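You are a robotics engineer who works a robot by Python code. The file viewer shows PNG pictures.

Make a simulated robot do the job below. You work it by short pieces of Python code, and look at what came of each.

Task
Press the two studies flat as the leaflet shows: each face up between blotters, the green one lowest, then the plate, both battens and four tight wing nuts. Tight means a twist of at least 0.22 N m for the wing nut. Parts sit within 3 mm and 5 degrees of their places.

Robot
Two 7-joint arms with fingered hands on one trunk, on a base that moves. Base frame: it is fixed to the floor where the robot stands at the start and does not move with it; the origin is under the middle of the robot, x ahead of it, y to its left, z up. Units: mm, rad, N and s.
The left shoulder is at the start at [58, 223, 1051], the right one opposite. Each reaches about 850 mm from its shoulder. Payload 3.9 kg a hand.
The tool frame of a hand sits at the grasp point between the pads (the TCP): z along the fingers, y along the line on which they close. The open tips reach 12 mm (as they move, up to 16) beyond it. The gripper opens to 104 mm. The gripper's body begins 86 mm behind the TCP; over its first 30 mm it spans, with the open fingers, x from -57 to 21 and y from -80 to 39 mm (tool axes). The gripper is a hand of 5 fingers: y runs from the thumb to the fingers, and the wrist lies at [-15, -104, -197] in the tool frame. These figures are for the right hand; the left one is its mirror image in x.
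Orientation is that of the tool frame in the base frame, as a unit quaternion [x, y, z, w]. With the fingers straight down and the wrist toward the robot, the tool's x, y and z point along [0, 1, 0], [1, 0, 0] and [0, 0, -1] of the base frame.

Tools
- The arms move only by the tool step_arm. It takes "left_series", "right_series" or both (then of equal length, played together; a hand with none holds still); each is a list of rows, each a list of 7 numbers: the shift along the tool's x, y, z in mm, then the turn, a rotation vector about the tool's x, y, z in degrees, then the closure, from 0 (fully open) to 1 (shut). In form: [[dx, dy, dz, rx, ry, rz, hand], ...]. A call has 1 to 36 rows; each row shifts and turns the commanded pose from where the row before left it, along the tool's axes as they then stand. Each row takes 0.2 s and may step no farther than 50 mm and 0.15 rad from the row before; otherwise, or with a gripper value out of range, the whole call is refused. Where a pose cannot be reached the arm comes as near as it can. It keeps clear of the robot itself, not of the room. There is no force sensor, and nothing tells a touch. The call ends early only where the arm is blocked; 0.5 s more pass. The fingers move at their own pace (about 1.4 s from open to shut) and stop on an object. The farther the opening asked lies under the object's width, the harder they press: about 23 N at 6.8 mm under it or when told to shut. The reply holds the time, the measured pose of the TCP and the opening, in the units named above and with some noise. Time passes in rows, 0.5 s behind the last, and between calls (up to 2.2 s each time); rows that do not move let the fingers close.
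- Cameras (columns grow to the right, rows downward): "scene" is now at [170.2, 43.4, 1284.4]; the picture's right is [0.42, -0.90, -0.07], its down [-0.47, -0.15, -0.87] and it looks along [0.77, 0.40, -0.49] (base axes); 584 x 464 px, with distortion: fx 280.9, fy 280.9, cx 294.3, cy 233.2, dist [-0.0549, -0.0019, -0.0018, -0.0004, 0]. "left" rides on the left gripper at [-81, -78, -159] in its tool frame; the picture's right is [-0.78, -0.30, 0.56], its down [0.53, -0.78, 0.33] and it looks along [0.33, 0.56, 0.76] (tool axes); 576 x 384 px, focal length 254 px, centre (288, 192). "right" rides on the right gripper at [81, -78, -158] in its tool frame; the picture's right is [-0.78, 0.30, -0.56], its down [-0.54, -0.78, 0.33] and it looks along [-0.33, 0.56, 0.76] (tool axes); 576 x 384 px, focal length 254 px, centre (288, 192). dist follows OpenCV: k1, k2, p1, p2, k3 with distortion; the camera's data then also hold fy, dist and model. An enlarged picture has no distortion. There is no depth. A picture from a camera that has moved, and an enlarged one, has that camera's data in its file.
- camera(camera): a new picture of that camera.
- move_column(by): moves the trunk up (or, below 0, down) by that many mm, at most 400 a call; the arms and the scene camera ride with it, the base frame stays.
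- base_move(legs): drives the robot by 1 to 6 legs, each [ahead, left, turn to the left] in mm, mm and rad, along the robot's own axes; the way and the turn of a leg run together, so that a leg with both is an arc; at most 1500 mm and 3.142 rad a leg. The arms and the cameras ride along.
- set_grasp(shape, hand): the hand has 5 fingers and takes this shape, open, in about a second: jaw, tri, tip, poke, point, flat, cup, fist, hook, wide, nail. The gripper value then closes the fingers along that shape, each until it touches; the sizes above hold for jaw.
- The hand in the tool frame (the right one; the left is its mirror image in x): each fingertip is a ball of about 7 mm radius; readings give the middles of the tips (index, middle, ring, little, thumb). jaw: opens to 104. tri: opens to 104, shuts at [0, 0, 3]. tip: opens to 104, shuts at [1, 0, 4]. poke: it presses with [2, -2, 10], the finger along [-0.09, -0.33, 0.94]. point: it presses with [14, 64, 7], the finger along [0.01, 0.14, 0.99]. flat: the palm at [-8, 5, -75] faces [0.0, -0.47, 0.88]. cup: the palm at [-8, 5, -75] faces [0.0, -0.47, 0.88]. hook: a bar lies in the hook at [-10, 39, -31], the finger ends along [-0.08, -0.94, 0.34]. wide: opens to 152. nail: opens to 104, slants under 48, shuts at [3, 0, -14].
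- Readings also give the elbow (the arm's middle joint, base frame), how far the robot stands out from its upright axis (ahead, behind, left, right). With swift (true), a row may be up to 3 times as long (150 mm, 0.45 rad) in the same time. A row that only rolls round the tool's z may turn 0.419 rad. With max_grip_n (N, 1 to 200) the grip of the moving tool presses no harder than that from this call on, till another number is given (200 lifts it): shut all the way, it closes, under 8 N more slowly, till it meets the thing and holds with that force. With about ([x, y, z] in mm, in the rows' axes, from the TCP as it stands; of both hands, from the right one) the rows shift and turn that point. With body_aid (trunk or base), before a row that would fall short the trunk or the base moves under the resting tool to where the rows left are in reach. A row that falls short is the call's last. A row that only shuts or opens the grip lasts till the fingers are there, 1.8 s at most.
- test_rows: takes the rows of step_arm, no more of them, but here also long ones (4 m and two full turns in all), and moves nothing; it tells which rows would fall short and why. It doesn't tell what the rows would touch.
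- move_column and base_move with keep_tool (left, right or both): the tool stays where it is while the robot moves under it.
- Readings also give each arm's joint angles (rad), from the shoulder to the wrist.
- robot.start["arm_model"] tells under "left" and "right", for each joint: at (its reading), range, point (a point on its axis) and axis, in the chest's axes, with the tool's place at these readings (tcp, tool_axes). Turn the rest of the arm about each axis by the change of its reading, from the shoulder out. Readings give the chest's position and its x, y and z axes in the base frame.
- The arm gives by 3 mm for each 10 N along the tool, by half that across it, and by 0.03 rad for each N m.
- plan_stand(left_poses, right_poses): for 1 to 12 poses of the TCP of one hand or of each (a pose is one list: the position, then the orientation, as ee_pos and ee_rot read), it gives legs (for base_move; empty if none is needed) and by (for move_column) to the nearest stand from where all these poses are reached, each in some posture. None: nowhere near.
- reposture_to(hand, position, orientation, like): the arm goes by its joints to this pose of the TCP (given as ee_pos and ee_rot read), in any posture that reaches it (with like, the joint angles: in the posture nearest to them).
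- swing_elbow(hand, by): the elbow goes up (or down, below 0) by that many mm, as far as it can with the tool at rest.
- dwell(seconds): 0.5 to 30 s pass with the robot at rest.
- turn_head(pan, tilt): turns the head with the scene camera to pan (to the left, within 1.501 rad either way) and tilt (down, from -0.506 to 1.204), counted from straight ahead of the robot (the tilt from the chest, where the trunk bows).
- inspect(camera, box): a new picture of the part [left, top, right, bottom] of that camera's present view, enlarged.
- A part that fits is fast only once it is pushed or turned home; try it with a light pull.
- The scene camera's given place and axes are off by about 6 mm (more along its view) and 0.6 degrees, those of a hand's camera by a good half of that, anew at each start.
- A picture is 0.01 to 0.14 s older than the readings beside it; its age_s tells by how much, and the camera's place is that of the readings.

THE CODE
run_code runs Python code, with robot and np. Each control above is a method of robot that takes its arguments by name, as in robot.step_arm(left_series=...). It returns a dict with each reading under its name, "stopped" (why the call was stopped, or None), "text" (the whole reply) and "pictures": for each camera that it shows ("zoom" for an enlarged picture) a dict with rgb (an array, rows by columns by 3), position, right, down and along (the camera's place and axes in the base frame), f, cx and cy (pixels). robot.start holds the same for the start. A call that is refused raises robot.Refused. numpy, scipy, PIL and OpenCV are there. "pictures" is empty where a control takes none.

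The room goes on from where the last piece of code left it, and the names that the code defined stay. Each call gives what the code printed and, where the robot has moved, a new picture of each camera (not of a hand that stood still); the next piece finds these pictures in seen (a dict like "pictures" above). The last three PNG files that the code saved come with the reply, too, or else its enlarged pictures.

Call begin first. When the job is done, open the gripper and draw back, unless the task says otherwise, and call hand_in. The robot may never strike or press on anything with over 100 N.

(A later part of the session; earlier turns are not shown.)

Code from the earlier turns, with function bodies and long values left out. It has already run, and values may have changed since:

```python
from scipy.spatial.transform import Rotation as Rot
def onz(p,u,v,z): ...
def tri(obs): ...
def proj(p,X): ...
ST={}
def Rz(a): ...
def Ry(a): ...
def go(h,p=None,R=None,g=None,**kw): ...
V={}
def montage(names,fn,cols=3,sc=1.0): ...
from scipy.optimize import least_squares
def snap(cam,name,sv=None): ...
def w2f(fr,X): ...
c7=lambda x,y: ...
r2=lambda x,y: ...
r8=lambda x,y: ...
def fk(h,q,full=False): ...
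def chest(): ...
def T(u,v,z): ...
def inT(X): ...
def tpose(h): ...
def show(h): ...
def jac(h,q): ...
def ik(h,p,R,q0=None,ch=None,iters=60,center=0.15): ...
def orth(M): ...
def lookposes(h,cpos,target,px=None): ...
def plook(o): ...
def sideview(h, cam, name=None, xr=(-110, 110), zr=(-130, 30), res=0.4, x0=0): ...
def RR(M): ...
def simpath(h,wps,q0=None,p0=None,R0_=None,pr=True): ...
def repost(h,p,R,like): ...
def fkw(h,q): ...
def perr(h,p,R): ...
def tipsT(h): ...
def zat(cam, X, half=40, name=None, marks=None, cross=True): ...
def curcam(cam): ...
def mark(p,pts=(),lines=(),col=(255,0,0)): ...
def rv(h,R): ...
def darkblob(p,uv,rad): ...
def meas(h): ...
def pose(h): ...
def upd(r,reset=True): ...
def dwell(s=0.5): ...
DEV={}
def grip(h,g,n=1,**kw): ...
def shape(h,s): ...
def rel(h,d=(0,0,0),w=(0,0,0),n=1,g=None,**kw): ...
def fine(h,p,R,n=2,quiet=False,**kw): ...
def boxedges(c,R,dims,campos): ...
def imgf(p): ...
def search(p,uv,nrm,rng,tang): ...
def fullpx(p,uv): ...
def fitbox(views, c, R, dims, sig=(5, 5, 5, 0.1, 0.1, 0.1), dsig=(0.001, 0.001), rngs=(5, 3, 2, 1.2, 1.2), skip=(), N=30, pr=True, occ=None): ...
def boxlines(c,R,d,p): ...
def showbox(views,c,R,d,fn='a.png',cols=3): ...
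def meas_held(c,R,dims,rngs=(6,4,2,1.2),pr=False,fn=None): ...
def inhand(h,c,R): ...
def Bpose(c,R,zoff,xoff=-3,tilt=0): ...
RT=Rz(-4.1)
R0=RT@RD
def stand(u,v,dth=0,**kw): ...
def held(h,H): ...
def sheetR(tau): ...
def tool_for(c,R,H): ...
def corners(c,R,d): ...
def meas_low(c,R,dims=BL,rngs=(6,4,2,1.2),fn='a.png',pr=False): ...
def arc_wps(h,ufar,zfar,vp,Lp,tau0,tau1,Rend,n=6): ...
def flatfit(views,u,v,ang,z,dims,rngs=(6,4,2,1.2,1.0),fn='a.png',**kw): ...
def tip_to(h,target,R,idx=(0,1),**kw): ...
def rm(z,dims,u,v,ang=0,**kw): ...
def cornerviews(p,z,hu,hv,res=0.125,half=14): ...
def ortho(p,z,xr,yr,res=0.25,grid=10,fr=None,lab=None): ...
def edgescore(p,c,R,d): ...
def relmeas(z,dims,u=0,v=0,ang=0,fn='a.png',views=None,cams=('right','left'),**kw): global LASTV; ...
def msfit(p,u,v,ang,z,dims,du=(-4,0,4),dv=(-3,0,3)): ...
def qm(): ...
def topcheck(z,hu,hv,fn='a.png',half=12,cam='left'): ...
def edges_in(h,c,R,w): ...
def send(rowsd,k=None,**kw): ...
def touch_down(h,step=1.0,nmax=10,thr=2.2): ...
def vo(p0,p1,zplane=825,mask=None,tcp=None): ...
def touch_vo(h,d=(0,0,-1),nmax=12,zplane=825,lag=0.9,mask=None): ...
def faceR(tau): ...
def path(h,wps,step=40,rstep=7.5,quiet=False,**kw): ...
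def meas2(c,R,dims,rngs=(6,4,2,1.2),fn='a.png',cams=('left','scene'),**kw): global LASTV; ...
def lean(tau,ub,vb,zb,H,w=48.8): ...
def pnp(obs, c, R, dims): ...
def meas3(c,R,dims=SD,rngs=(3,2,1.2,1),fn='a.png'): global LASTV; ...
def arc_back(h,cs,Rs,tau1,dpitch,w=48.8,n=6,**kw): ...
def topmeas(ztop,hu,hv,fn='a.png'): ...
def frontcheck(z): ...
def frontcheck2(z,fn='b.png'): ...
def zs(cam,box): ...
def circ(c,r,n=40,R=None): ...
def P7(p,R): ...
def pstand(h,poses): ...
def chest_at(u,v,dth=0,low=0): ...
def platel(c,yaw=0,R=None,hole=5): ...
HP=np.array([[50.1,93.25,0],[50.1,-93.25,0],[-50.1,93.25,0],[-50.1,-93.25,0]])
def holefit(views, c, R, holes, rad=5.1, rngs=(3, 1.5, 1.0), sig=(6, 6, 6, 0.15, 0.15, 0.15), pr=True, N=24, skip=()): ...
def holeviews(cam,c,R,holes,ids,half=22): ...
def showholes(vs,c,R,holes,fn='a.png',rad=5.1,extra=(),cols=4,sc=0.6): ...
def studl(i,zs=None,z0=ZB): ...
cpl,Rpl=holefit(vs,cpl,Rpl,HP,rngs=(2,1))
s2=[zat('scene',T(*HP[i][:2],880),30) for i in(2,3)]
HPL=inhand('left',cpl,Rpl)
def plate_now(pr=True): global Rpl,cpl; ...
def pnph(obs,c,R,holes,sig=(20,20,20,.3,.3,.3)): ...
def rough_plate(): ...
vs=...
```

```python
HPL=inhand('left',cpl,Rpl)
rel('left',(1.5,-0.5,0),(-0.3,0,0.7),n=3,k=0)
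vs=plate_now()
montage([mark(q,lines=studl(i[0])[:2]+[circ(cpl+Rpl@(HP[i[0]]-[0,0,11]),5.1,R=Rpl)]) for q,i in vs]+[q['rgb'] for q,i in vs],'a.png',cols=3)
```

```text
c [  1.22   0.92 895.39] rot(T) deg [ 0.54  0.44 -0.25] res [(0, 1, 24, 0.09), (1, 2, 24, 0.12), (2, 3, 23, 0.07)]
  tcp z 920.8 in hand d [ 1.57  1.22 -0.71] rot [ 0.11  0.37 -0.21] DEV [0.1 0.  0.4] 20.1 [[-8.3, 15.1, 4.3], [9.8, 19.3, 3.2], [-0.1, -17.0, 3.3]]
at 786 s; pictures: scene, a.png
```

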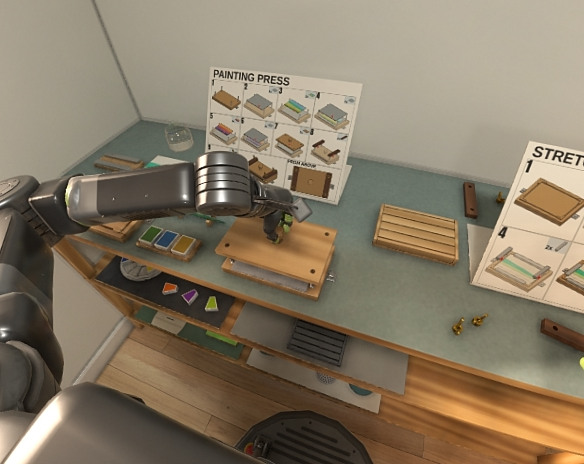

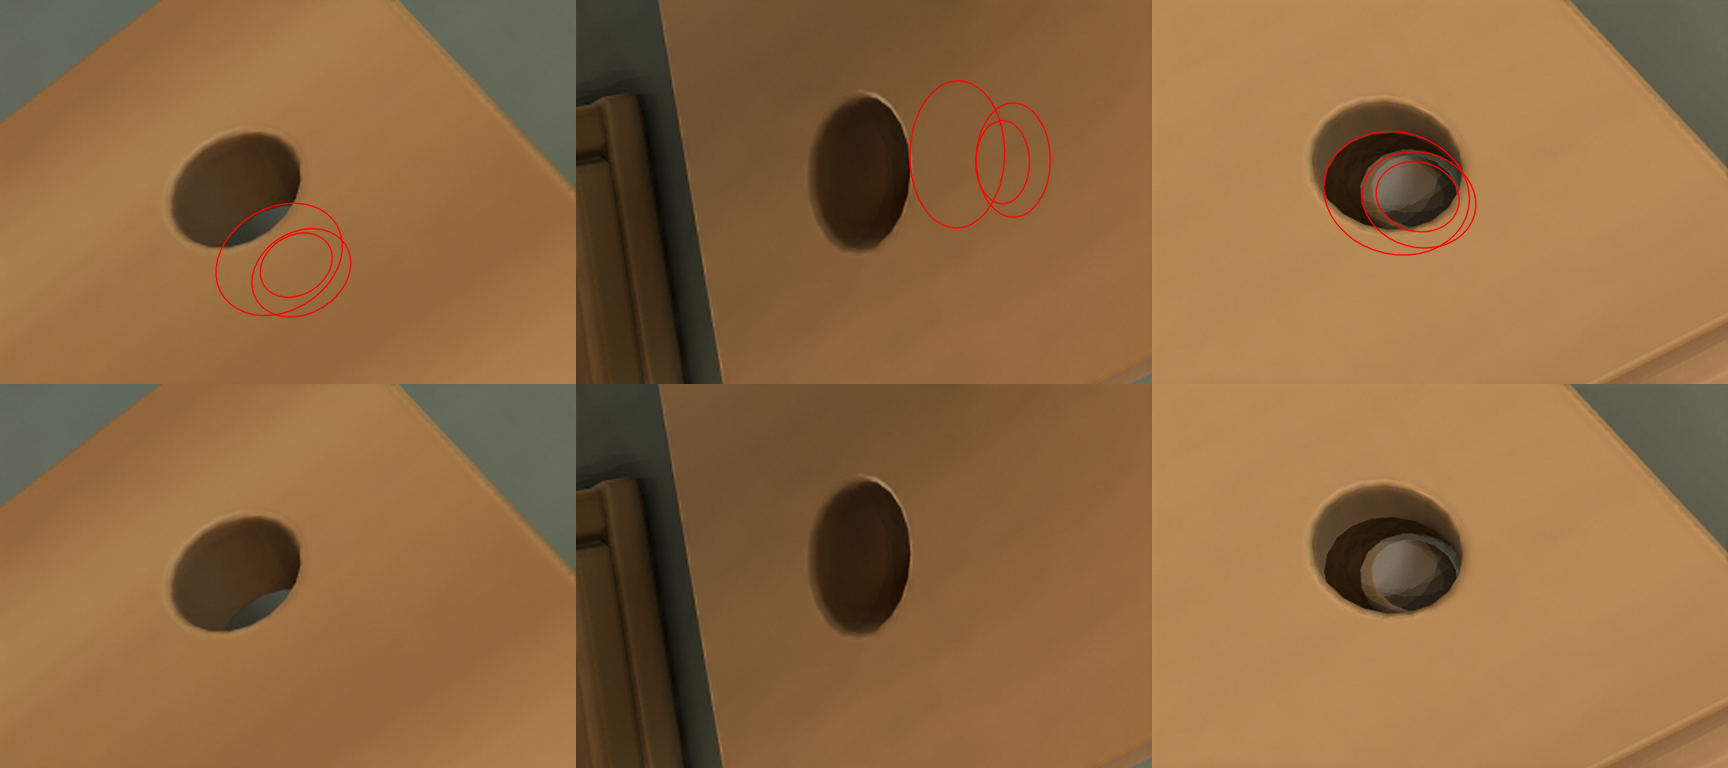

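```python
rel('left',(-0.8,-0.9,-1),(0,0,0.15),n=1,k=0)
vs=plate_now()
if abs(np.degrees(Rot.from_matrix(RT.T@Rpl).as_rotvec())[2])<0.8:
    rel('left',(0,0,-6),n=3,k=0)
    vs=plate_now()
s2=[zat('scene',T(*HP[i][:2],880),30) for i in(0,2,3)]
montage([q['rgb'] for q,i in vs]+[q['rgb'] for q in s2],'a.png',cols=3)
```

```text
c [ -1.15  -1.36 893.9 ] rot(T) deg [0.56 0.7  0.33] res [(0, 1, 24, 0.06), (1, 2, 24, 0.1), (2, 3, 23, 0.05)]
  tcp z 919.8 in hand d [ 0.12 -0.26 -0.2 ] rot [0.14 0.63 0.22] DEV [ 0.5 -1.3  0.6] 20.1 [[-8.3, 15.1, 4.3], [9.8, 19.3, 3.2], [-0.1, -17.0, 3.3]]
c [ -1.5   -0.02 889.7 ] rot(T) deg [0.78 0.65 0.27] res [(0, 1, 24, 0.09), (1, 2, 24, 0.09), (2, 3, 23, 0.06)]
  tcp z 913.8 in hand d [ 1.41 -0.68 -2.02] rot [0.35 0.58 0.16] DEV [-0.1 -0.3  0.2] 20.1 [[-8.3, 15.1, 4.3], [9.8, 19.3, 3.2], [-0.1, -17.0, 3.3]]
at 788 s; pictures: scene, left, a.png
```

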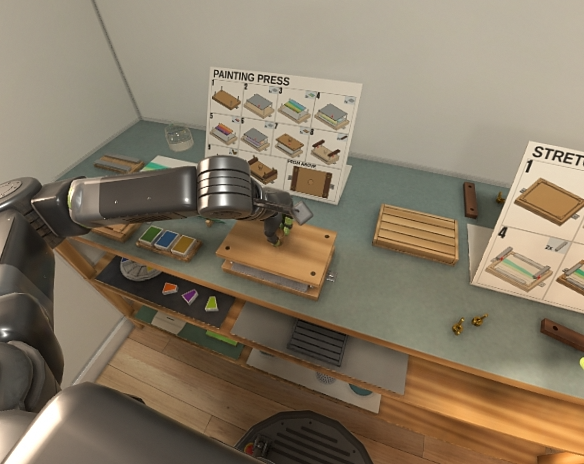

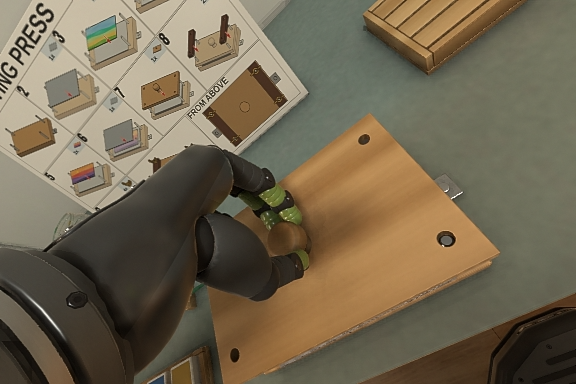

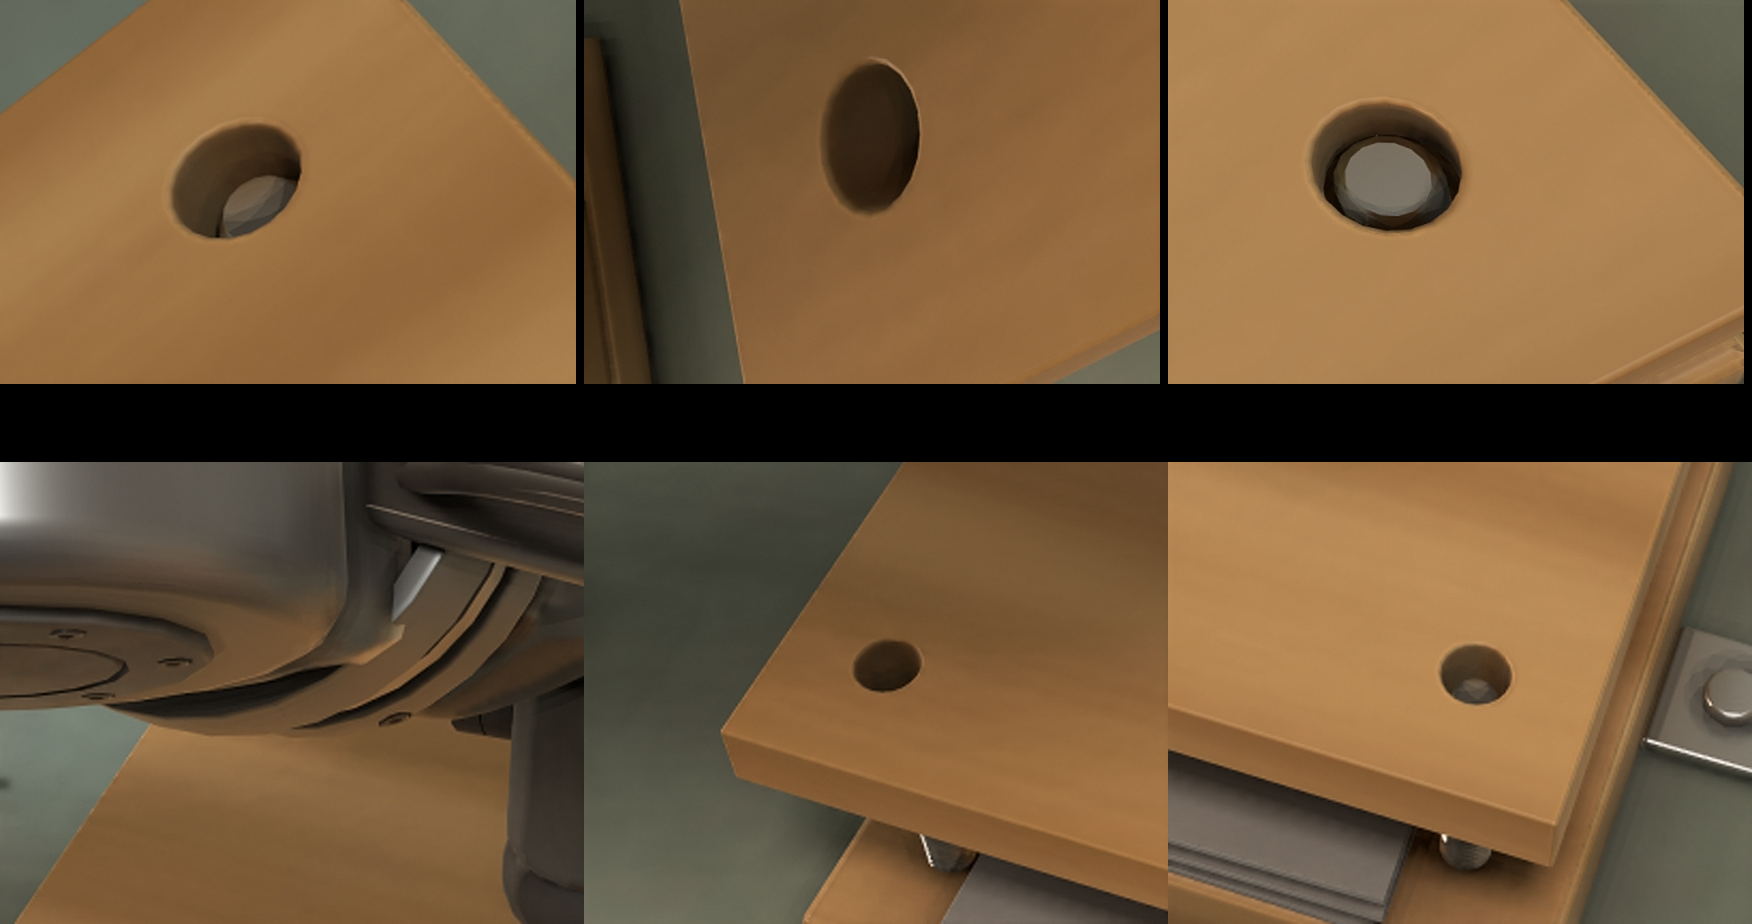

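```python
for i in range(2):
    rel('left',(0.2,0,-4),n=2,k=0);vs=plate_now()
s2=[zat('scene',T(*HP[i][:2],880),30) for i in(1,2,3)]
montage([q['rgb'] for q,i in vs]+[q['rgb'] for q in s2],'a.png',cols=3)
```

```text
c [  1.68   1.25 886.21] rot(T) deg [0.68 0.53 0.32] res [(0, 1, 24, 0.11), (1, 2, 24, 0.1), (2, 3, 24, 0.09)]
  tcp z 909.8 in hand d [ 2.82  2.23 -2.55] rot [0.26 0.45 0.21] DEV [-0.2 -0.4  1.6] 20.1 [[-8.3, 15.1, 4.3], [9.8, 19.3, 3.2], [-0.1, -17.0, 3.3]]
c [  0.4   -0.07 879.76] rot(T) deg [0.15 1.09 0.17] res [(0, 1, 24, 0.09), (1, 2, 24, 0.08), (2, 3, 23, 0.05)]
  tcp z 905.8 in hand d [ 1.47  0.82 -0.08] rot [-0.27  1.02  0.05] DEV [ 0.8  0.6 -0.5] 20.1 [[-8.3, 15.1, 4.3], [9.8, 19.3, 3.2], [-0.1, -17.0, 3.3]]
at 789 s; pictures: scene, left, a.png
```

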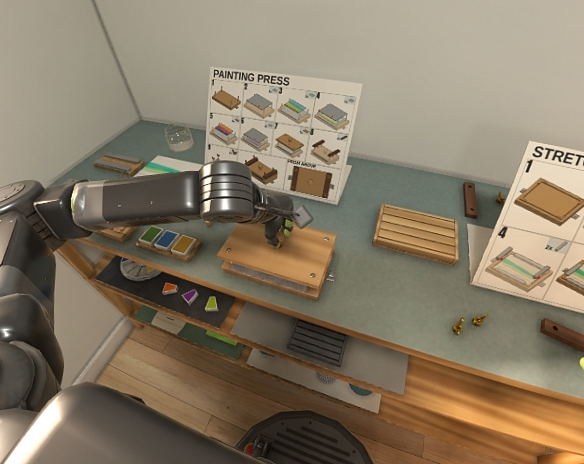

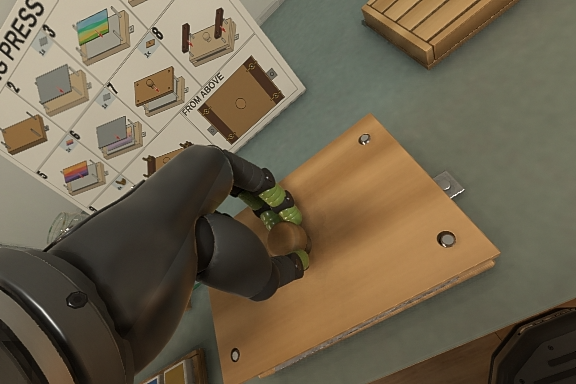

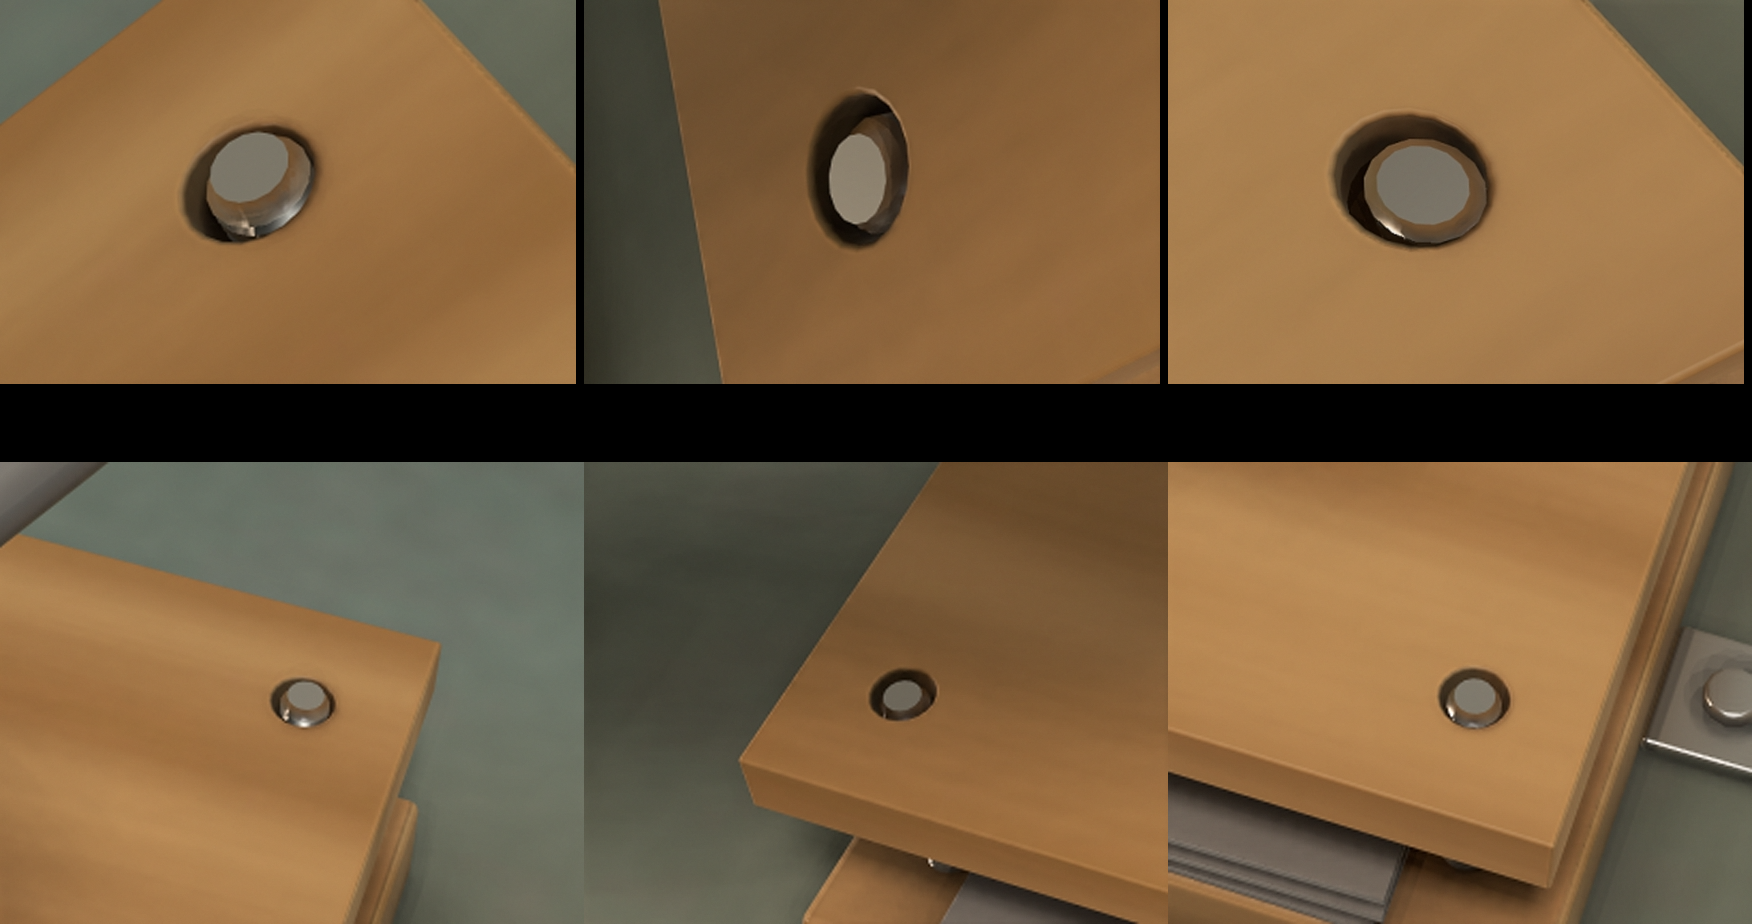

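```python
rel('left',(-0.2,-0.3,-16),(0,-0.5,0),n=6,k=0)
def gap():
    s=zat('scene',T(-70,-85,850),30);return s
ims=[gap()['rgb']]
def cornerpx():
    l=zat('left',held('left',HPL)[0]+RT@np.array([-55,-98,0]),30);return l
for i in range(3):
    rel('left',(0,0,-2),n=1,k=0);print(tpose('left')[0],DEV['left'][0],np.array(ST['left_fingertips'])[[0,1,4]].tolist());ims.append(gap()['rgb'])
montage(ims,'a.png',cols=2)
```

```text
[  0.678  -4.085 887.773] [-0.288 -1.632  0.327] [[-8.3, 15.1, 4.3], [9.8, 19.3, 3.2], [-0.1, -17.0, 3.3]]
[  0.678  -4.085 885.773] [-0.182 -0.321 -0.373] [[-8.3, 15.1, 4.3], [9.8, 19.3, 3.2], [-1.5, -16.3, 3.3]]
[  0.678  -4.085 883.773] [ 0.802 -1.454  1.227] [[-8.3, 15.1, 4.3], [9.8, 19.3, 3.2], [-1.5, -16.3, 3.3]]
at 792 s; pictures: scene, left, a.png
```

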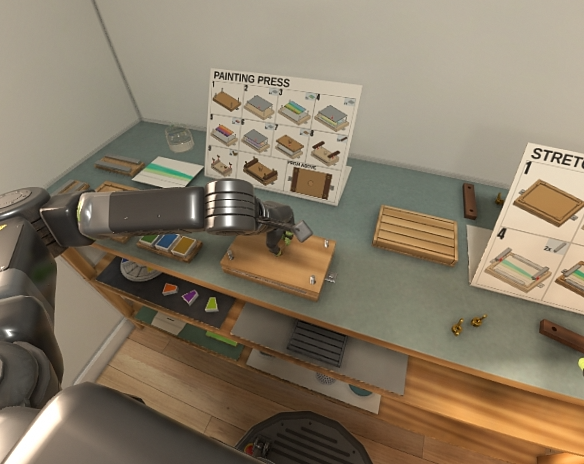

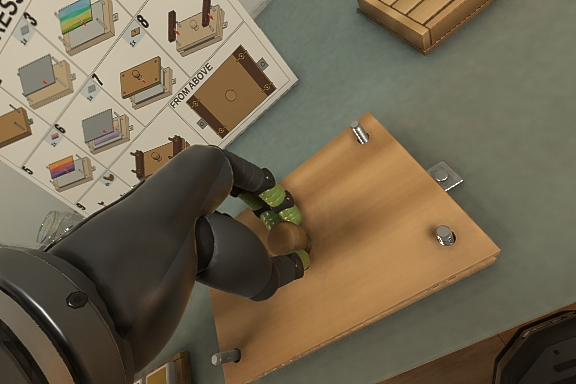

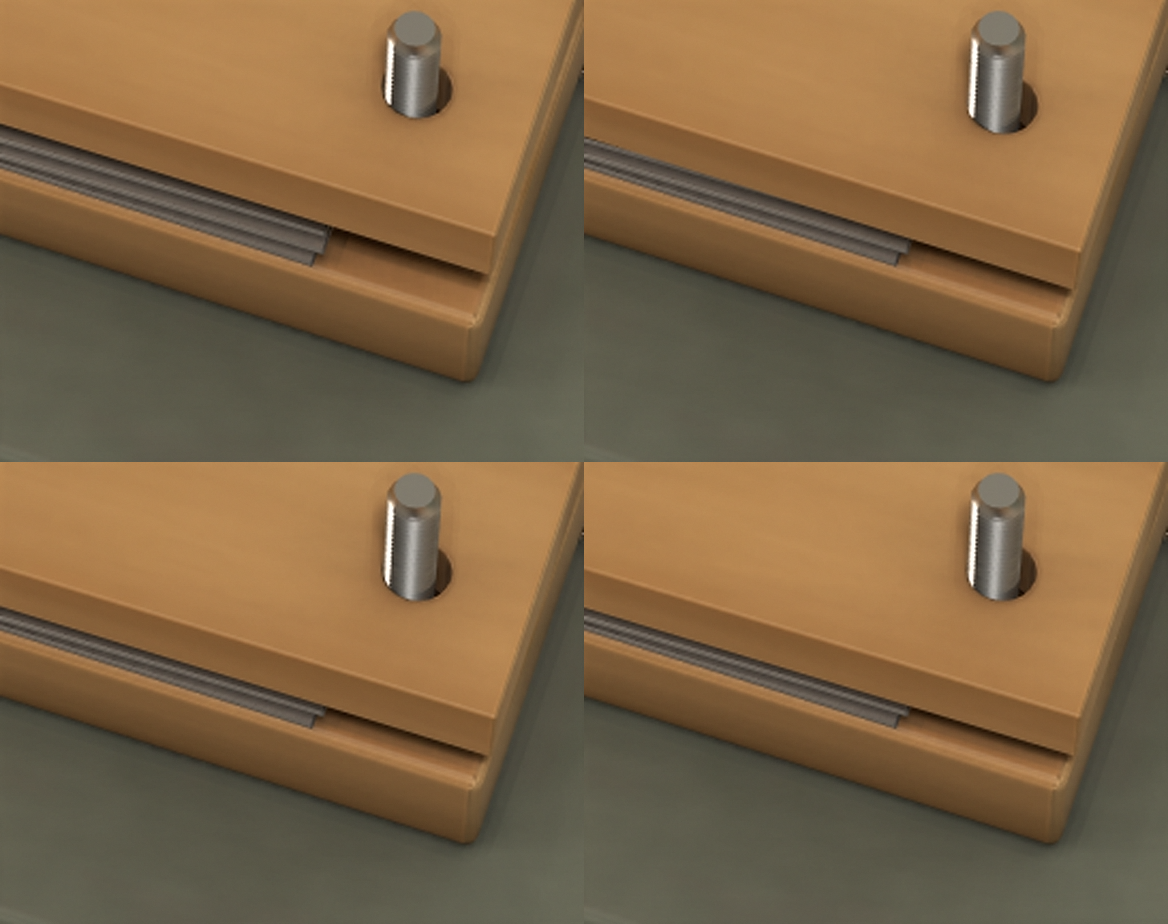

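```python
rel('left',(0,0,1),k=0)
grip('left',0.52,max_grip_n=200)
rel('left',(0,0,50),n=3,k=0)
go('left',T(0,0,960),R0)
ims=[zat('scene',T(-70,-85,850),30)['rgb'],zat('scene',T(-70,85,850),30)['rgb'],zat('scene',T(0,-100,850),60)['rgb']]
montage(ims,'a.png',cols=3)
```

```text
left T [  0.2   0.4 960. ] x [ 0.     1.    -0.001] y [ 1.    -0.     0.002] z [ 0.002 -0.001 -1.   ] open 50.3 q [ 1.35  1.   -1.22  2.28  0.92 -1.53  1.2 ] elb [-217.  293. 1100.]
at 796 s; pictures: scene, left, a.png
```

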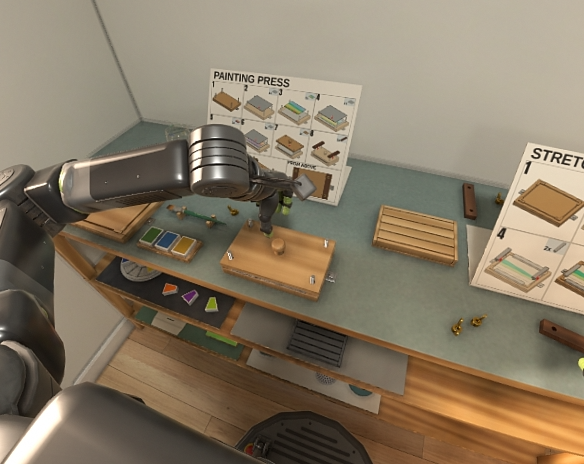

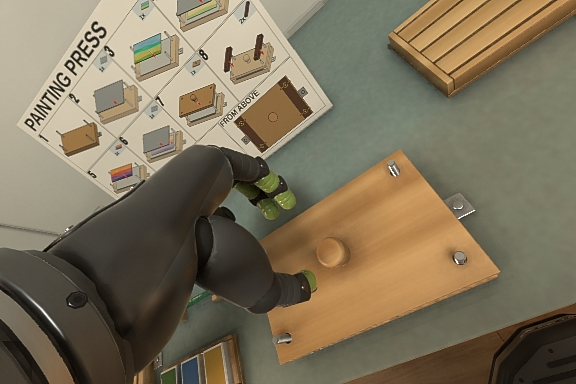

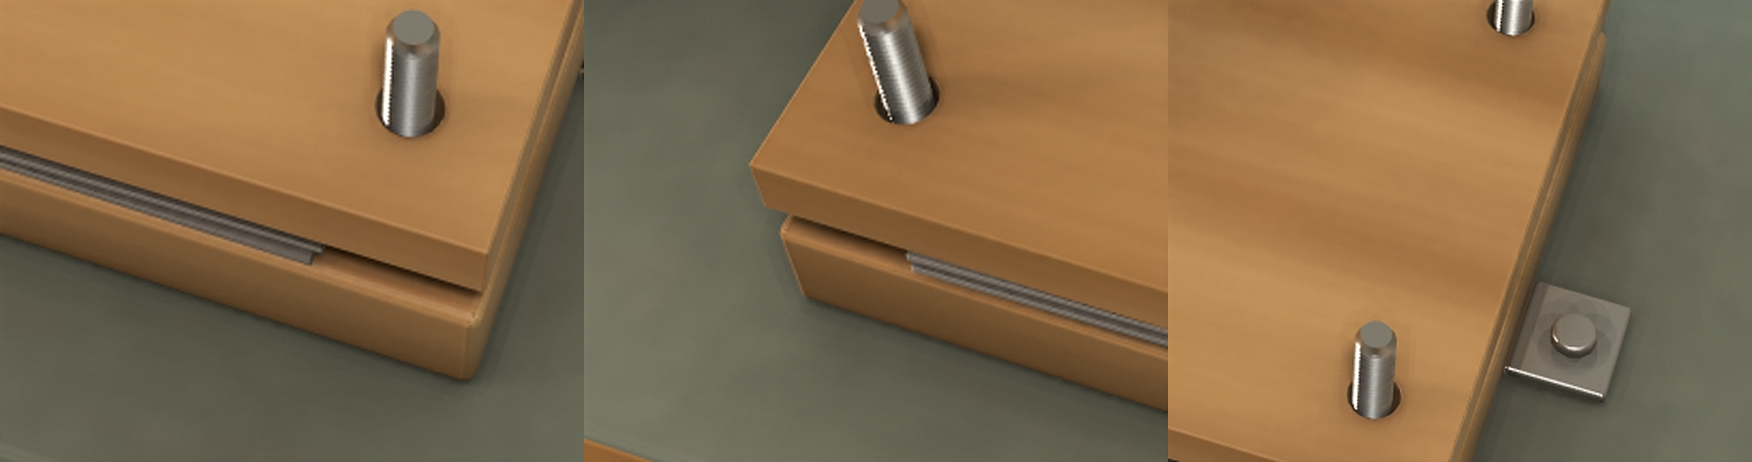

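```python
zat('left',T(*HP[1][:2],875),22,'st1a');zat('left',T(*HP[2][:2],875),22,'st2a');zat('left',T(*HP[3][:2],875),22,'st3a')
qL=np.array([1.3,1.2,-1.2,1.0,1.2,-1.2,1.9])
for nm,X in(('batten',T(362.5,-423.7,834)),('nut',T(388.4,-505.5,834))):
  for dth in(-40,-55,-70):
    for low in(130,200,260):
      for v in(-300,-380,-460):
        q,err,mg,pts=ik('left',X,RR(Rz(-90)),qL,chest_at(-408,v,dth,low))
        if err<2 and mg>0.3: print(nm,dth,low,'v',v,'mg %.2f'%mg,q.round(2),'sh',inT(pts[1]).round(),'el',inT(pts[3]).round(),'wr',inT(pts[5]).round())
```

```text
batten -40 200 v -300 mg 0.33 [ 1.52  0.59 -0.93  0.37  1.61 -1.35 -1.21] sh [-228. -161. 1072.] el [  94. -212. 1031.] wr [ 378. -319. 1031.]
batten -40 200 v -380 mg 0.60 [ 1.42  0.82 -0.93  0.63  1.71 -1.39 -1.18] sh [-228. -241. 1072.] el [  94. -212. 1016.] wr [ 378. -319. 1031.]
batten -40 200 v -460 mg 0.57 [ 1.35  0.98 -0.9   0.69  1.78 -1.44 -1.26] sh [-228. -321. 1072.] el [  85. -240. 1016.] wr [ 377. -319. 1031.]
batten -40 260 v -300 mg 0.60 [ 1.64  0.76 -1.    0.71  1.68 -1.41 -0.99] sh [-210. -176. 1009.] el [ 117. -173.  980.] wr [ 378. -319. 1031.]
batten -40 260 v -380 mg 0.56 [ 1.58  0.95 -1.    0.84  1.76 -1.44 -1.03] sh [-210. -256. 1009.] el [ 110. -189.  976.] wr [ 378. -319. 1031.]
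batten -40 260 v -460 mg 0.51 [ 1.54  1.1  -0.98  0.87  1.84 -1.5  -1.13] sh [-210. -336. 1009.] el [  96. -221.  979.] wr [ 378. -319. 1031.]
batten -55 130 v -300 mg 0.61 [ 1.09  0.98 -0.79  0.64  1.74 -1.22 -1.18] sh [-210. -196. 1145.] el [ 106. -186. 1056.] wr [ 378. -319. 1031.]
batten -55 130 v -380 mg 0.73 [ 0.91  1.16 -0.72  0.76  1.87 -1.23 -1.24] sh [-210. -276. 1145.] el [  99. -203. 1061.] wr [ 377. -319. 1031.]
batten -55 130 v -460 mg 0.73 [ 0.73  1.3  -0.66  0.77  2.04 -1.26 -1.38] sh [-210. -356. 1145.] el [  89. -238. 1076.] wr [ 377. -319. 1031.]
batten -55 200 v -300 mg 0.73 [ 1.23  1.14 -0.87  0.89  1.8  -1.28 -1.01] sh [-198. -213. 1072.] el [ 121. -159. 1015.] wr [ 378. -319. 1031.]
batten -55 200 v -380 mg 0.73 [ 1.09  1.33 -0.84  0.96  1.96 -1.27 -1.11] sh [-198. -293. 1072.] el [ 108. -181. 1029.] wr [ 378. -319. 1031.]
batten -55 200 v -460 mg 0.68 [ 1.04  1.49 -0.96  0.95  2.18 -1.27 -1.29] sh [-198. -373. 1072.] el [  92. -220. 1055.] wr [ 377. -319. 1031.]
batten -55 260 v -300 mg 0.65 [ 1.43  1.25 -0.92  1.02  1.82 -1.36 -0.91] sh [-185. -232. 1009.] el [ 132. -150.  978.] wr [ 378. -319. 1031.]
batten -55 260 v -380 mg 0.65 [ 1.33  1.43 -0.92  1.07  1.97 -1.36 -1.03] sh [-185. -312. 1009.] el [ 114. -175.  993.] wr [ 378. -319. 1031.]
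batten -55 260 v -460 mg 0.63 [ 1.41  1.58 -1.11  1.04  2.14 -1.38 -1.2 ] sh [-185. -392. 1009.] el [  93. -216. 1012.] wr [ 378. -319. 1031.]
batten -70 130 v -300 mg 0.50 [ 0.67  1.49 -0.94  0.92  2.37 -0.97 -1.26] sh [-189. -251. 1145.] el [ 128. -171. 1118.] wr [ 377. -319. 1031.]
batten -70 130 v -460 mg 0.36 [ 1.99  1.81 -2.21  0.9   2.36 -1.16 -1.49] sh [-189. -411. 1145.] el [  94. -249. 1112.] wr [ 377. -319. 1031.]
batten -70 200 v -300 mg 0.58 [ 1.28  1.64 -1.34  1.06  2.28 -1.07 -1.13] sh [-182. -270. 1072.] el [ 126. -157. 1078.] wr [ 378. -319. 1031.]
batten -70 200 v -380 mg 0.60 [ 1.69  1.78 -1.71  1.07  2.26 -1.16 -1.24] sh [-182. -350. 1072.] el [ 105. -192. 1071.] wr [ 377. -319. 1031.]
batten -70 200 v -460 mg 0.66 [ 1.95  1.91 -1.8   1.    2.14 -1.34 -1.34] sh [-182. -430. 1072.] el [  85. -241. 1047.] wr [ 377. -319. 1031.]
batten -70 260 v -300 mg 0.73 [ 1.56  1.72 -1.31  1.13  2.13 -1.23 -1.02] sh [-174. -292. 1009.] el [ 123. -154. 1021.] wr [ 378. -319. 1031.]
batten -70 260 v -380 mg 0.67 [ 1.79  1.85 -1.49  1.12  2.12 -1.34 -1.13] sh [-174. -372. 1009.] el [ 102. -195. 1011.] wr [ 378. -319. 1031.]
batten -70 260 v -460 mg 0.52 [ 1.9   1.95 -1.51  1.03  2.08 -1.48 -1.26] sh [-174. -452. 1009.] el [  84. -250. 1000.] wr [ 377. -319. 1031.]
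nut -40 260 v -460 mg 0.51 [ 1.66  0.82 -0.97  0.55  1.69 -1.5  -1.18] sh [-210. -336. 1009.] el [ 117. -312.  989.] wr [ 403. -401. 1031.]
nut -55 130 v -460 mg 0.37 [ 1.13  1.01 -0.73  0.41  1.75 -1.34 -1.41] sh [-210. -356. 1145.] el [ 109. -339. 1067.] wr [ 403. -401. 1031.]
nut -55 200 v -380 mg 0.58 [ 1.34  1.03 -0.86  0.62  1.73 -1.35 -1.15] sh [-198. -293. 1072.] el [ 126. -280. 1019.] wr [ 403. -401. 1031.]
nut -55 200 v -460 mg 0.63 [ 1.21  1.21 -0.82  0.73  1.85 -1.37 -1.21] sh [-198. -373. 1072.] el [ 118. -299. 1022.] wr [ 403. -401. 1031.]
nut -55 260 v -300 mg 0.58 [ 1.62  0.93 -0.95  0.62  1.65 -1.4  -1.  ] sh [-185. -232. 1009.] el [ 142. -255.  985.] wr [ 403. -401. 1031.]
nut -55 260 v -380 mg 0.59 [ 1.52  1.15 -0.92  0.81  1.76 -1.42 -1.01] sh [-185. -312. 1009.] el [ 139. -263.  980.] wr [ 403. -401. 1031.]
nut -55 260 v -460 mg 0.56 [ 1.41  1.32 -0.89  0.87  1.88 -1.45 -1.11] sh [-185. -392. 1009.] el [ 126. -288.  985.] wr [ 403. -401. 1031.]
nut -70 130 v -300 mg 0.44 [ 1.02  1.11 -0.68  0.47  1.78 -1.21 -1.23] sh [-189. -251. 1145.] el [ 128. -279. 1067.] wr [ 403. -401. 1031.]
nut -70 130 v -380 mg 0.64 [ 0.66  1.33 -0.6   0.68  2.06 -1.17 -1.28] sh [-189. -331. 1145.] el [ 129. -283. 1080.] wr [ 403. -401. 1031.]
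nut -70 200 v -300 mg 0.71 [ 1.12  1.31 -0.8   0.74  1.88 -1.25 -1.06] sh [-182. -270. 1072.] el [ 142. -247. 1029.] wr [ 403. -401. 1031.]
nut -70 200 v -380 mg 0.62 [ 1.07  1.54 -1.06  0.86  2.24 -1.17 -1.19] sh [-182. -350. 1072.] el [ 135. -265. 1063.] wr [ 403. -401. 1031.]
nut -70 200 v -460 mg 0.49 [ 1.51  1.68 -1.6   0.87  2.37 -1.21 -1.34] sh [-182. -430. 1072.] el [ 120. -303. 1075.] wr [ 403. -401. 1031.]
nut -70 260 v -300 mg 0.68 [ 1.35  1.42 -0.89  0.87  1.89 -1.33 -0.97] sh [-174. -292. 1009.] el [ 149. -240.  993.] wr [ 403. -401. 1031.]
nut -70 260 v -380 mg 0.71 [ 1.41  1.63 -1.15  0.95  2.13 -1.29 -1.09] sh [-174. -372. 1009.] el [ 135. -262. 1017.] wr [ 403. -401. 1031.]
nut -70 260 v -460 mg 0.63 [ 1.72  1.76 -1.44  0.94  2.15 -1.38 -1.21] sh [-174. -452. 1009.] el [ 117. -302. 1015.] wr [ 403. -401. 1031.]
at 796 s; pictures: 1505_zoom.png, 1506_zoom.png, 1507_zoom.png
```

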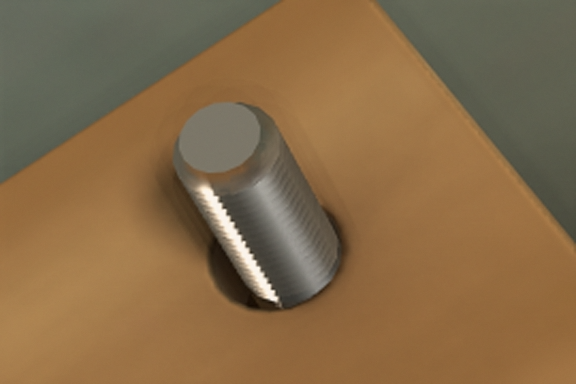

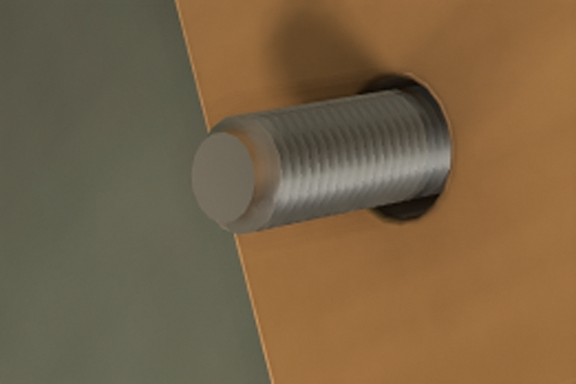

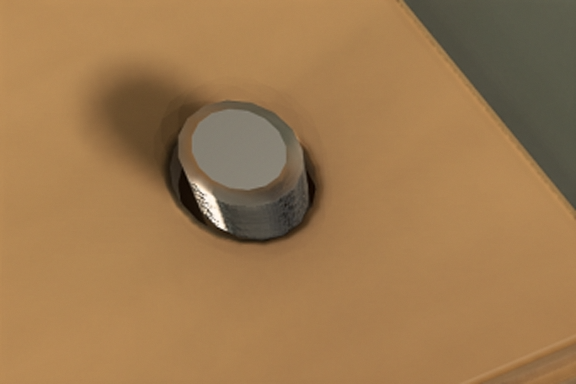

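```python
h1,e1=tri([(V['b1_l'],152,268),(V['b1_s'],160,177)]);h2,e2=tri([(V['b1_l'],403,59),(V['b1_s'],446,242)])
print(inT(h1).round(1),inT(h2).round(1),e1,e2,np.linalg.norm(h1-h2))
for z in(832,833):print([inT(onz(V['b1_l'],u,v,z)).round(1) for u,v in[(152,268),(403,59)]])
go('left',T(-20,-20,1010),RR(Ry(5)))
upd(robot.base_move(legs=[[0.,0.,float(np.radians(-24))]]))
stand(-425,-660,-24);show('left');show('right')
upd(robot.turn_head(pan=0.45,tilt=0.8),False)
```

```text
[  13.5 -568.7  834.9] [  -9.3 -666.   834.1] [1.1, 1.1] [1.3, 1.3] 99.91469939560051
[array([  13.9, -568.2,  832. ]), array([  -9.2, -665.5,  832. ])]
[array([  13.8, -568. ,  833. ]), array([  -9.3, -665. ,  833. ])]
left T [ -20.2  -18.6 1010.1] x [-0.     1.     0.004] y [ 0.996  0.001 -0.09 ] z [-0.09   0.004 -0.996] open 50.3 q [ 1.52  0.9  -1.17  2.25  1.17 -1.71  1.23] elb [-188.  274. 1128.]
base [645.7, -24.4, -0.479] chest [635.7, -22.9, 1146.7]
T stand [-425.9 -653.5    0. ]
left T [  23.1 -658.5 1011. ] x [0.4   0.916 0.005] y [ 0.913 -0.398 -0.09 ] z [-0.08   0.041 -0.996] open 50.3 q [ 1.52  0.9  -1.17  2.25  1.17 -1.71  1.23] elb [ -12. -324. 1125.]
right T [ -237.1 -1107.    981.1] x [0.397 0.918 0.01 ] y [ 0.33  -0.152  0.932] z [ 0.856 -0.367 -0.364] open 92.0 q [-0.82  0.61  0.38  2.46 -1.68 -0.35  2.32] elb [-742. -973.  964.]
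at 803 s; pictures: scene, right, left
```

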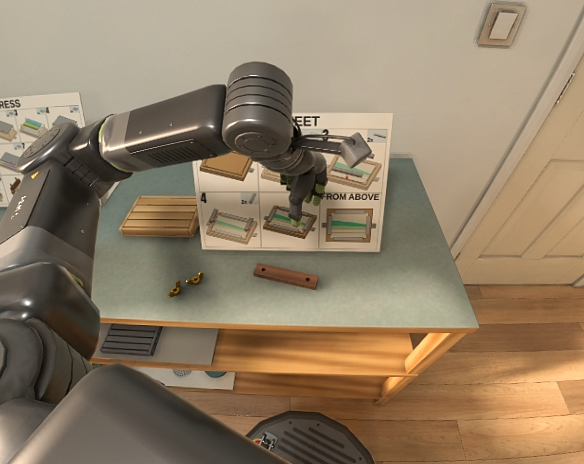

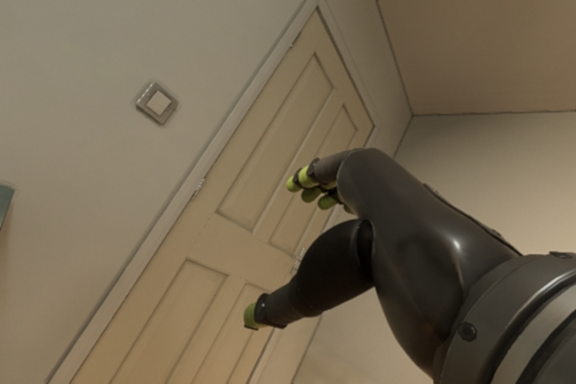

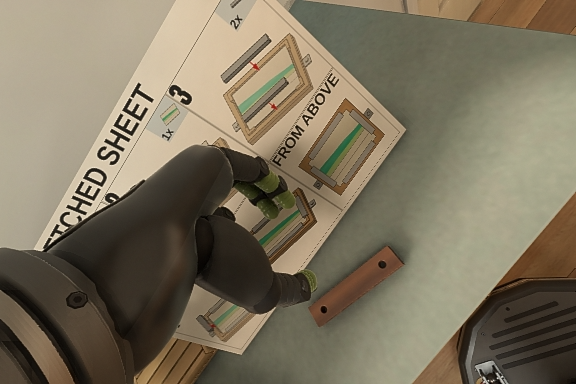

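```python
stand(-490,-660,-24)
BT=np.array([140.,28.,14.]);HB=np.array([[50.1,0,0],[-50.1,0,0]])
cb=T(2.3,-616.8,833);Rb=RT@Rz(90-13.3)
Rg=RR(Rz(-13.3))
go('left',cb+[0,0,60],Rg,0.55,step=25)
def batl(c,R):
    return [np.array([c+R@np.array([a*70,b*14,0]) for a,b in[(1,1),(1,-1),(-1,-1),(-1,1),(1,1)]])]+[circ(c+R@h,5,R=R) for h in HB]
vs=[zat('left',cb,110),zat('scene',cb,90)]
c_,R_,d_=fitbox(vs,cb-[0,0,7],Rb,BT,sig=(3,3,3,.01,.01,.05),dsig=(2,2),rngs=(3,2,1.2,1))
showbox(vs,c_,R_,d_,'a.png');print(tipsT('left'))
```

```text
base [584.2, -31.4, -0.496] chest [573.4, -23.6, 1146.5]
T stand [-486.7 -664.8    0. ]
left T [   0.1 -615.8  892. ] x [ 0.23   0.973 -0.001] y [ 0.973 -0.23   0.001] z [ 0.001 -0.001 -1.   ] open 46.9 q [ 1.2   1.1  -1.3   2.29  0.72 -1.47  1.37] elb [-116. -277. 1079.]
c [   0.47 -618.09  828.93] dims [136.7  27.2  14. ] axes(T)
 [[0.229, 0.973, 0.0], [-0.973, 0.229, -0.001], [-0.001, -0.0, 1.0]]
 resid [(0, 1, 2, -0.61), (0, 2, 22, 0.02), (0, 3, 28, 0.02), (1, 0, 21, -0.01), (1, 1, 23, 0.01), (1, 2, 29, 0.01), (1, 3, 23, -0.02)]
[[  28.2 -631.   888.1]
 [  32.8 -613.7  888. ]
 [  -0.8 -589.3  947.3]
 [   0.7 -579.   954.8]
 [ -30.7 -608.   888.8]]
at 807 s; pictures: scene, right, left, a.png
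```

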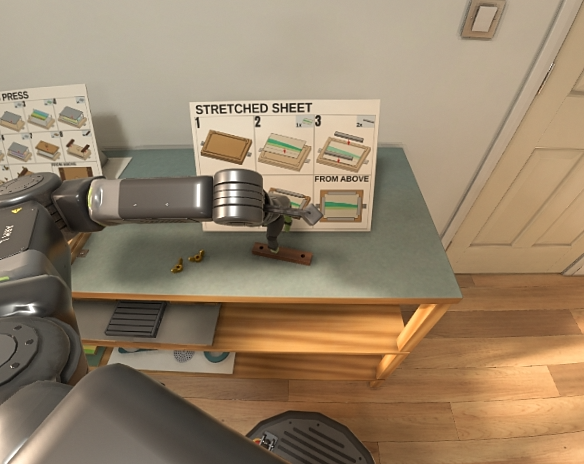

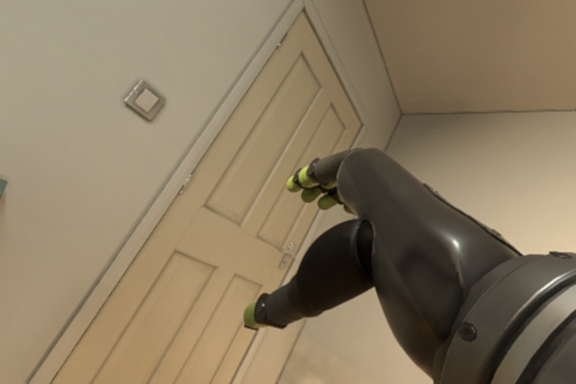

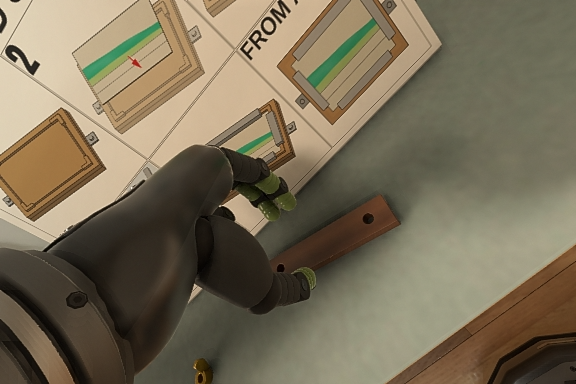

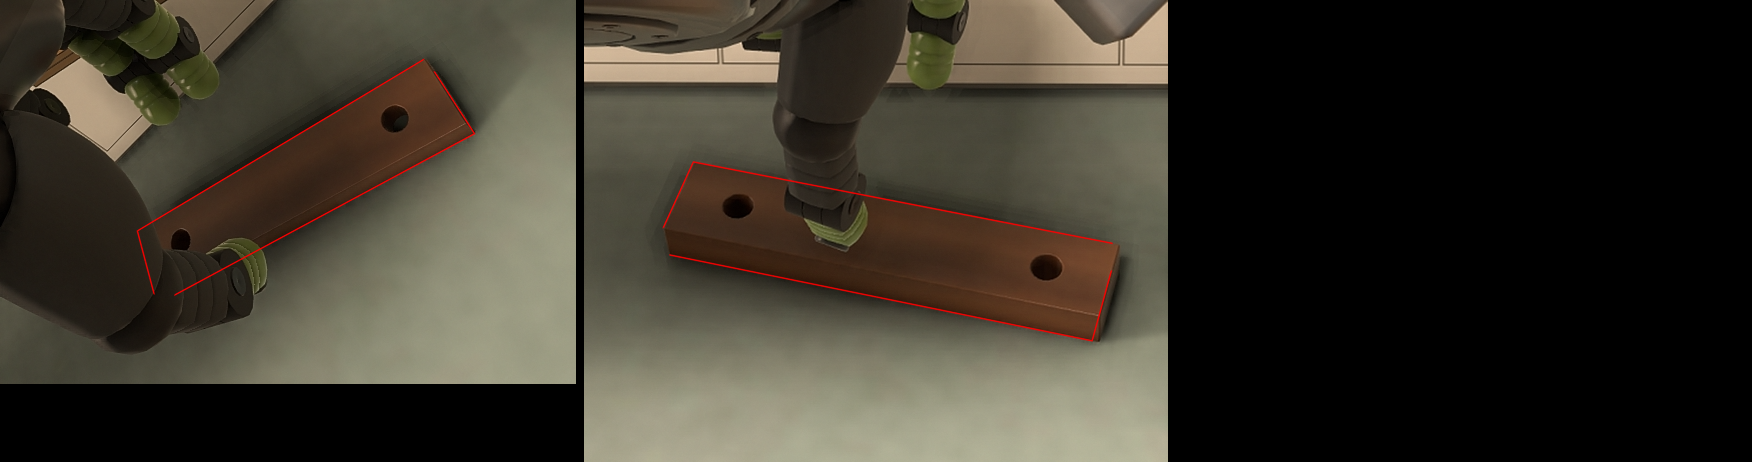

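```python
cb=T(0.8,-618.8,833)
go('left',cb+[0,0,25],Rg,step=15)
go('left',cb+[0,0,6],Rg,step=5)
touch_vo('left',(0,0,-1),nmax=8,zplane=821);show('left')
vs=[zat('left',cb,70),zat('scene',cb,60)]
montage([v['rgb'] for v in vs],'a.png',cols=2)
```

```text
left T [   0.8 -619.5  858.1] x [0.23  0.973 0.001] y [ 0.973 -0.23  -0.   ] z [ 0.     0.001 -1.   ] open 46.9 q [ 1.16  1.08 -1.36  2.25  0.63 -1.41  1.4 ] elb [-113. -278. 1071.]
left T [   0.9 -619.1  839.6] x [0.23  0.973 0.001] y [ 0.973 -0.23  -0.   ] z [ 0.     0.001 -1.   ] open 46.9 q [ 1.12  1.08 -1.38  2.23  0.58 -1.38  1.42] elb [-116. -280. 1064.]
[(-838.6, -0.15)] lost 1.00 n 37
left T [   0.9 -619.1  838.6] x [0.23  0.973 0.001] y [ 0.973 -0.23  -0.   ] z [ 0.     0.001 -1.   ] open 46.9 q [ 1.12  1.08 -1.38  2.23  0.58 -1.38  1.42] elb [-117. -277. 1064.]
at 810 s; pictures: scene, left, a.png
```

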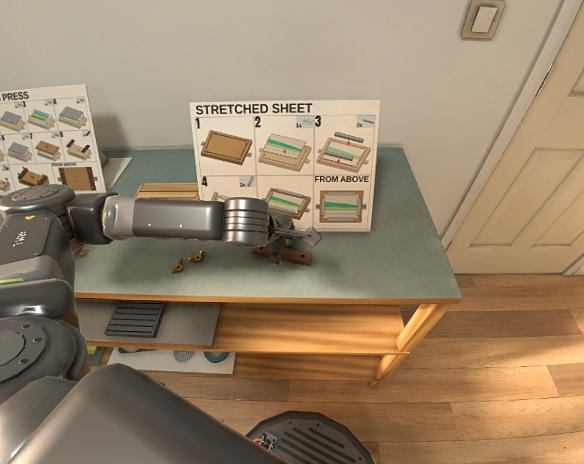

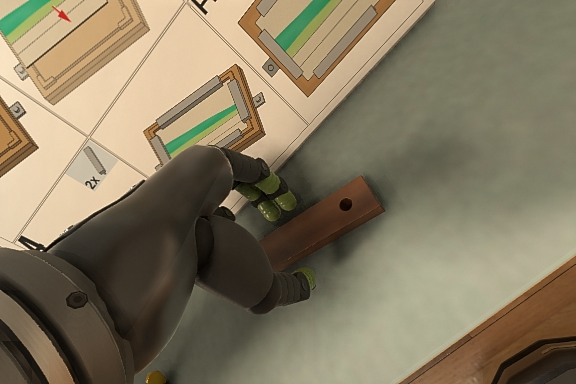

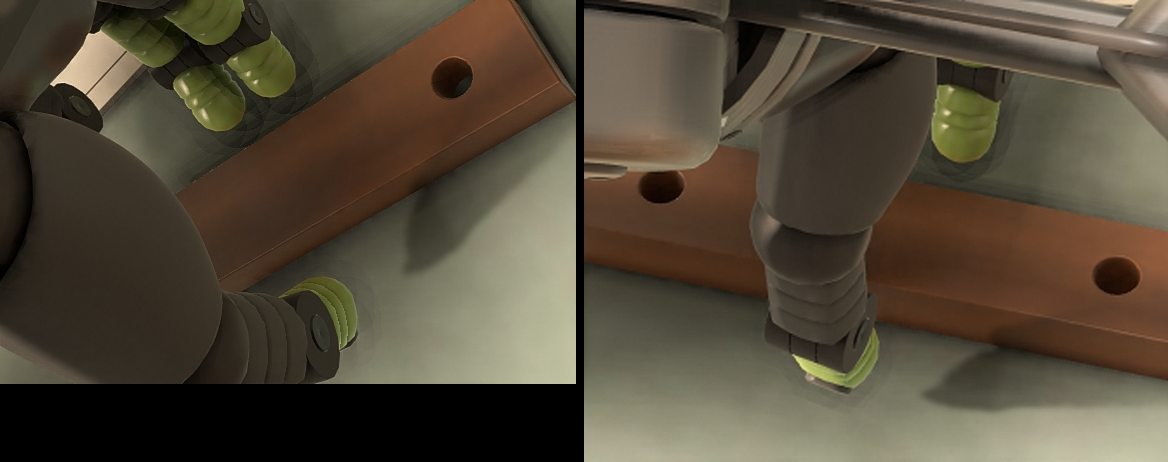

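```python
touch_vo('left',(0,0,-1.2),nmax=5,zplane=850,lag=1.5);show('left');print(DEV['left'])
vs=[zat('left',cb,70),zat('scene',cb,60)]
montage([v['rgb'] for v in vs],'a.png',cols=2)
```

```text
[(-837.4, 1.71), (-836.2, 0.52), (-835.0, 1.01), (-833.8, 1.74), (-832.6, 1.9)] lost 0.00 n 46
left T [   0.9 -619.1  832.6] x [0.23  0.973 0.001] y [ 0.973 -0.23  -0.   ] z [ 0.     0.001 -1.   ] open 46.9 q [ 1.1   1.08 -1.38  2.22  0.56 -1.37  1.42] elb [-118. -279. 1060.]
(array([0.462, 0.364, 1.03 ]), array([ 0.677,  1.364, -0.074]))
at 812 s; pictures: scene, left, a.png
```

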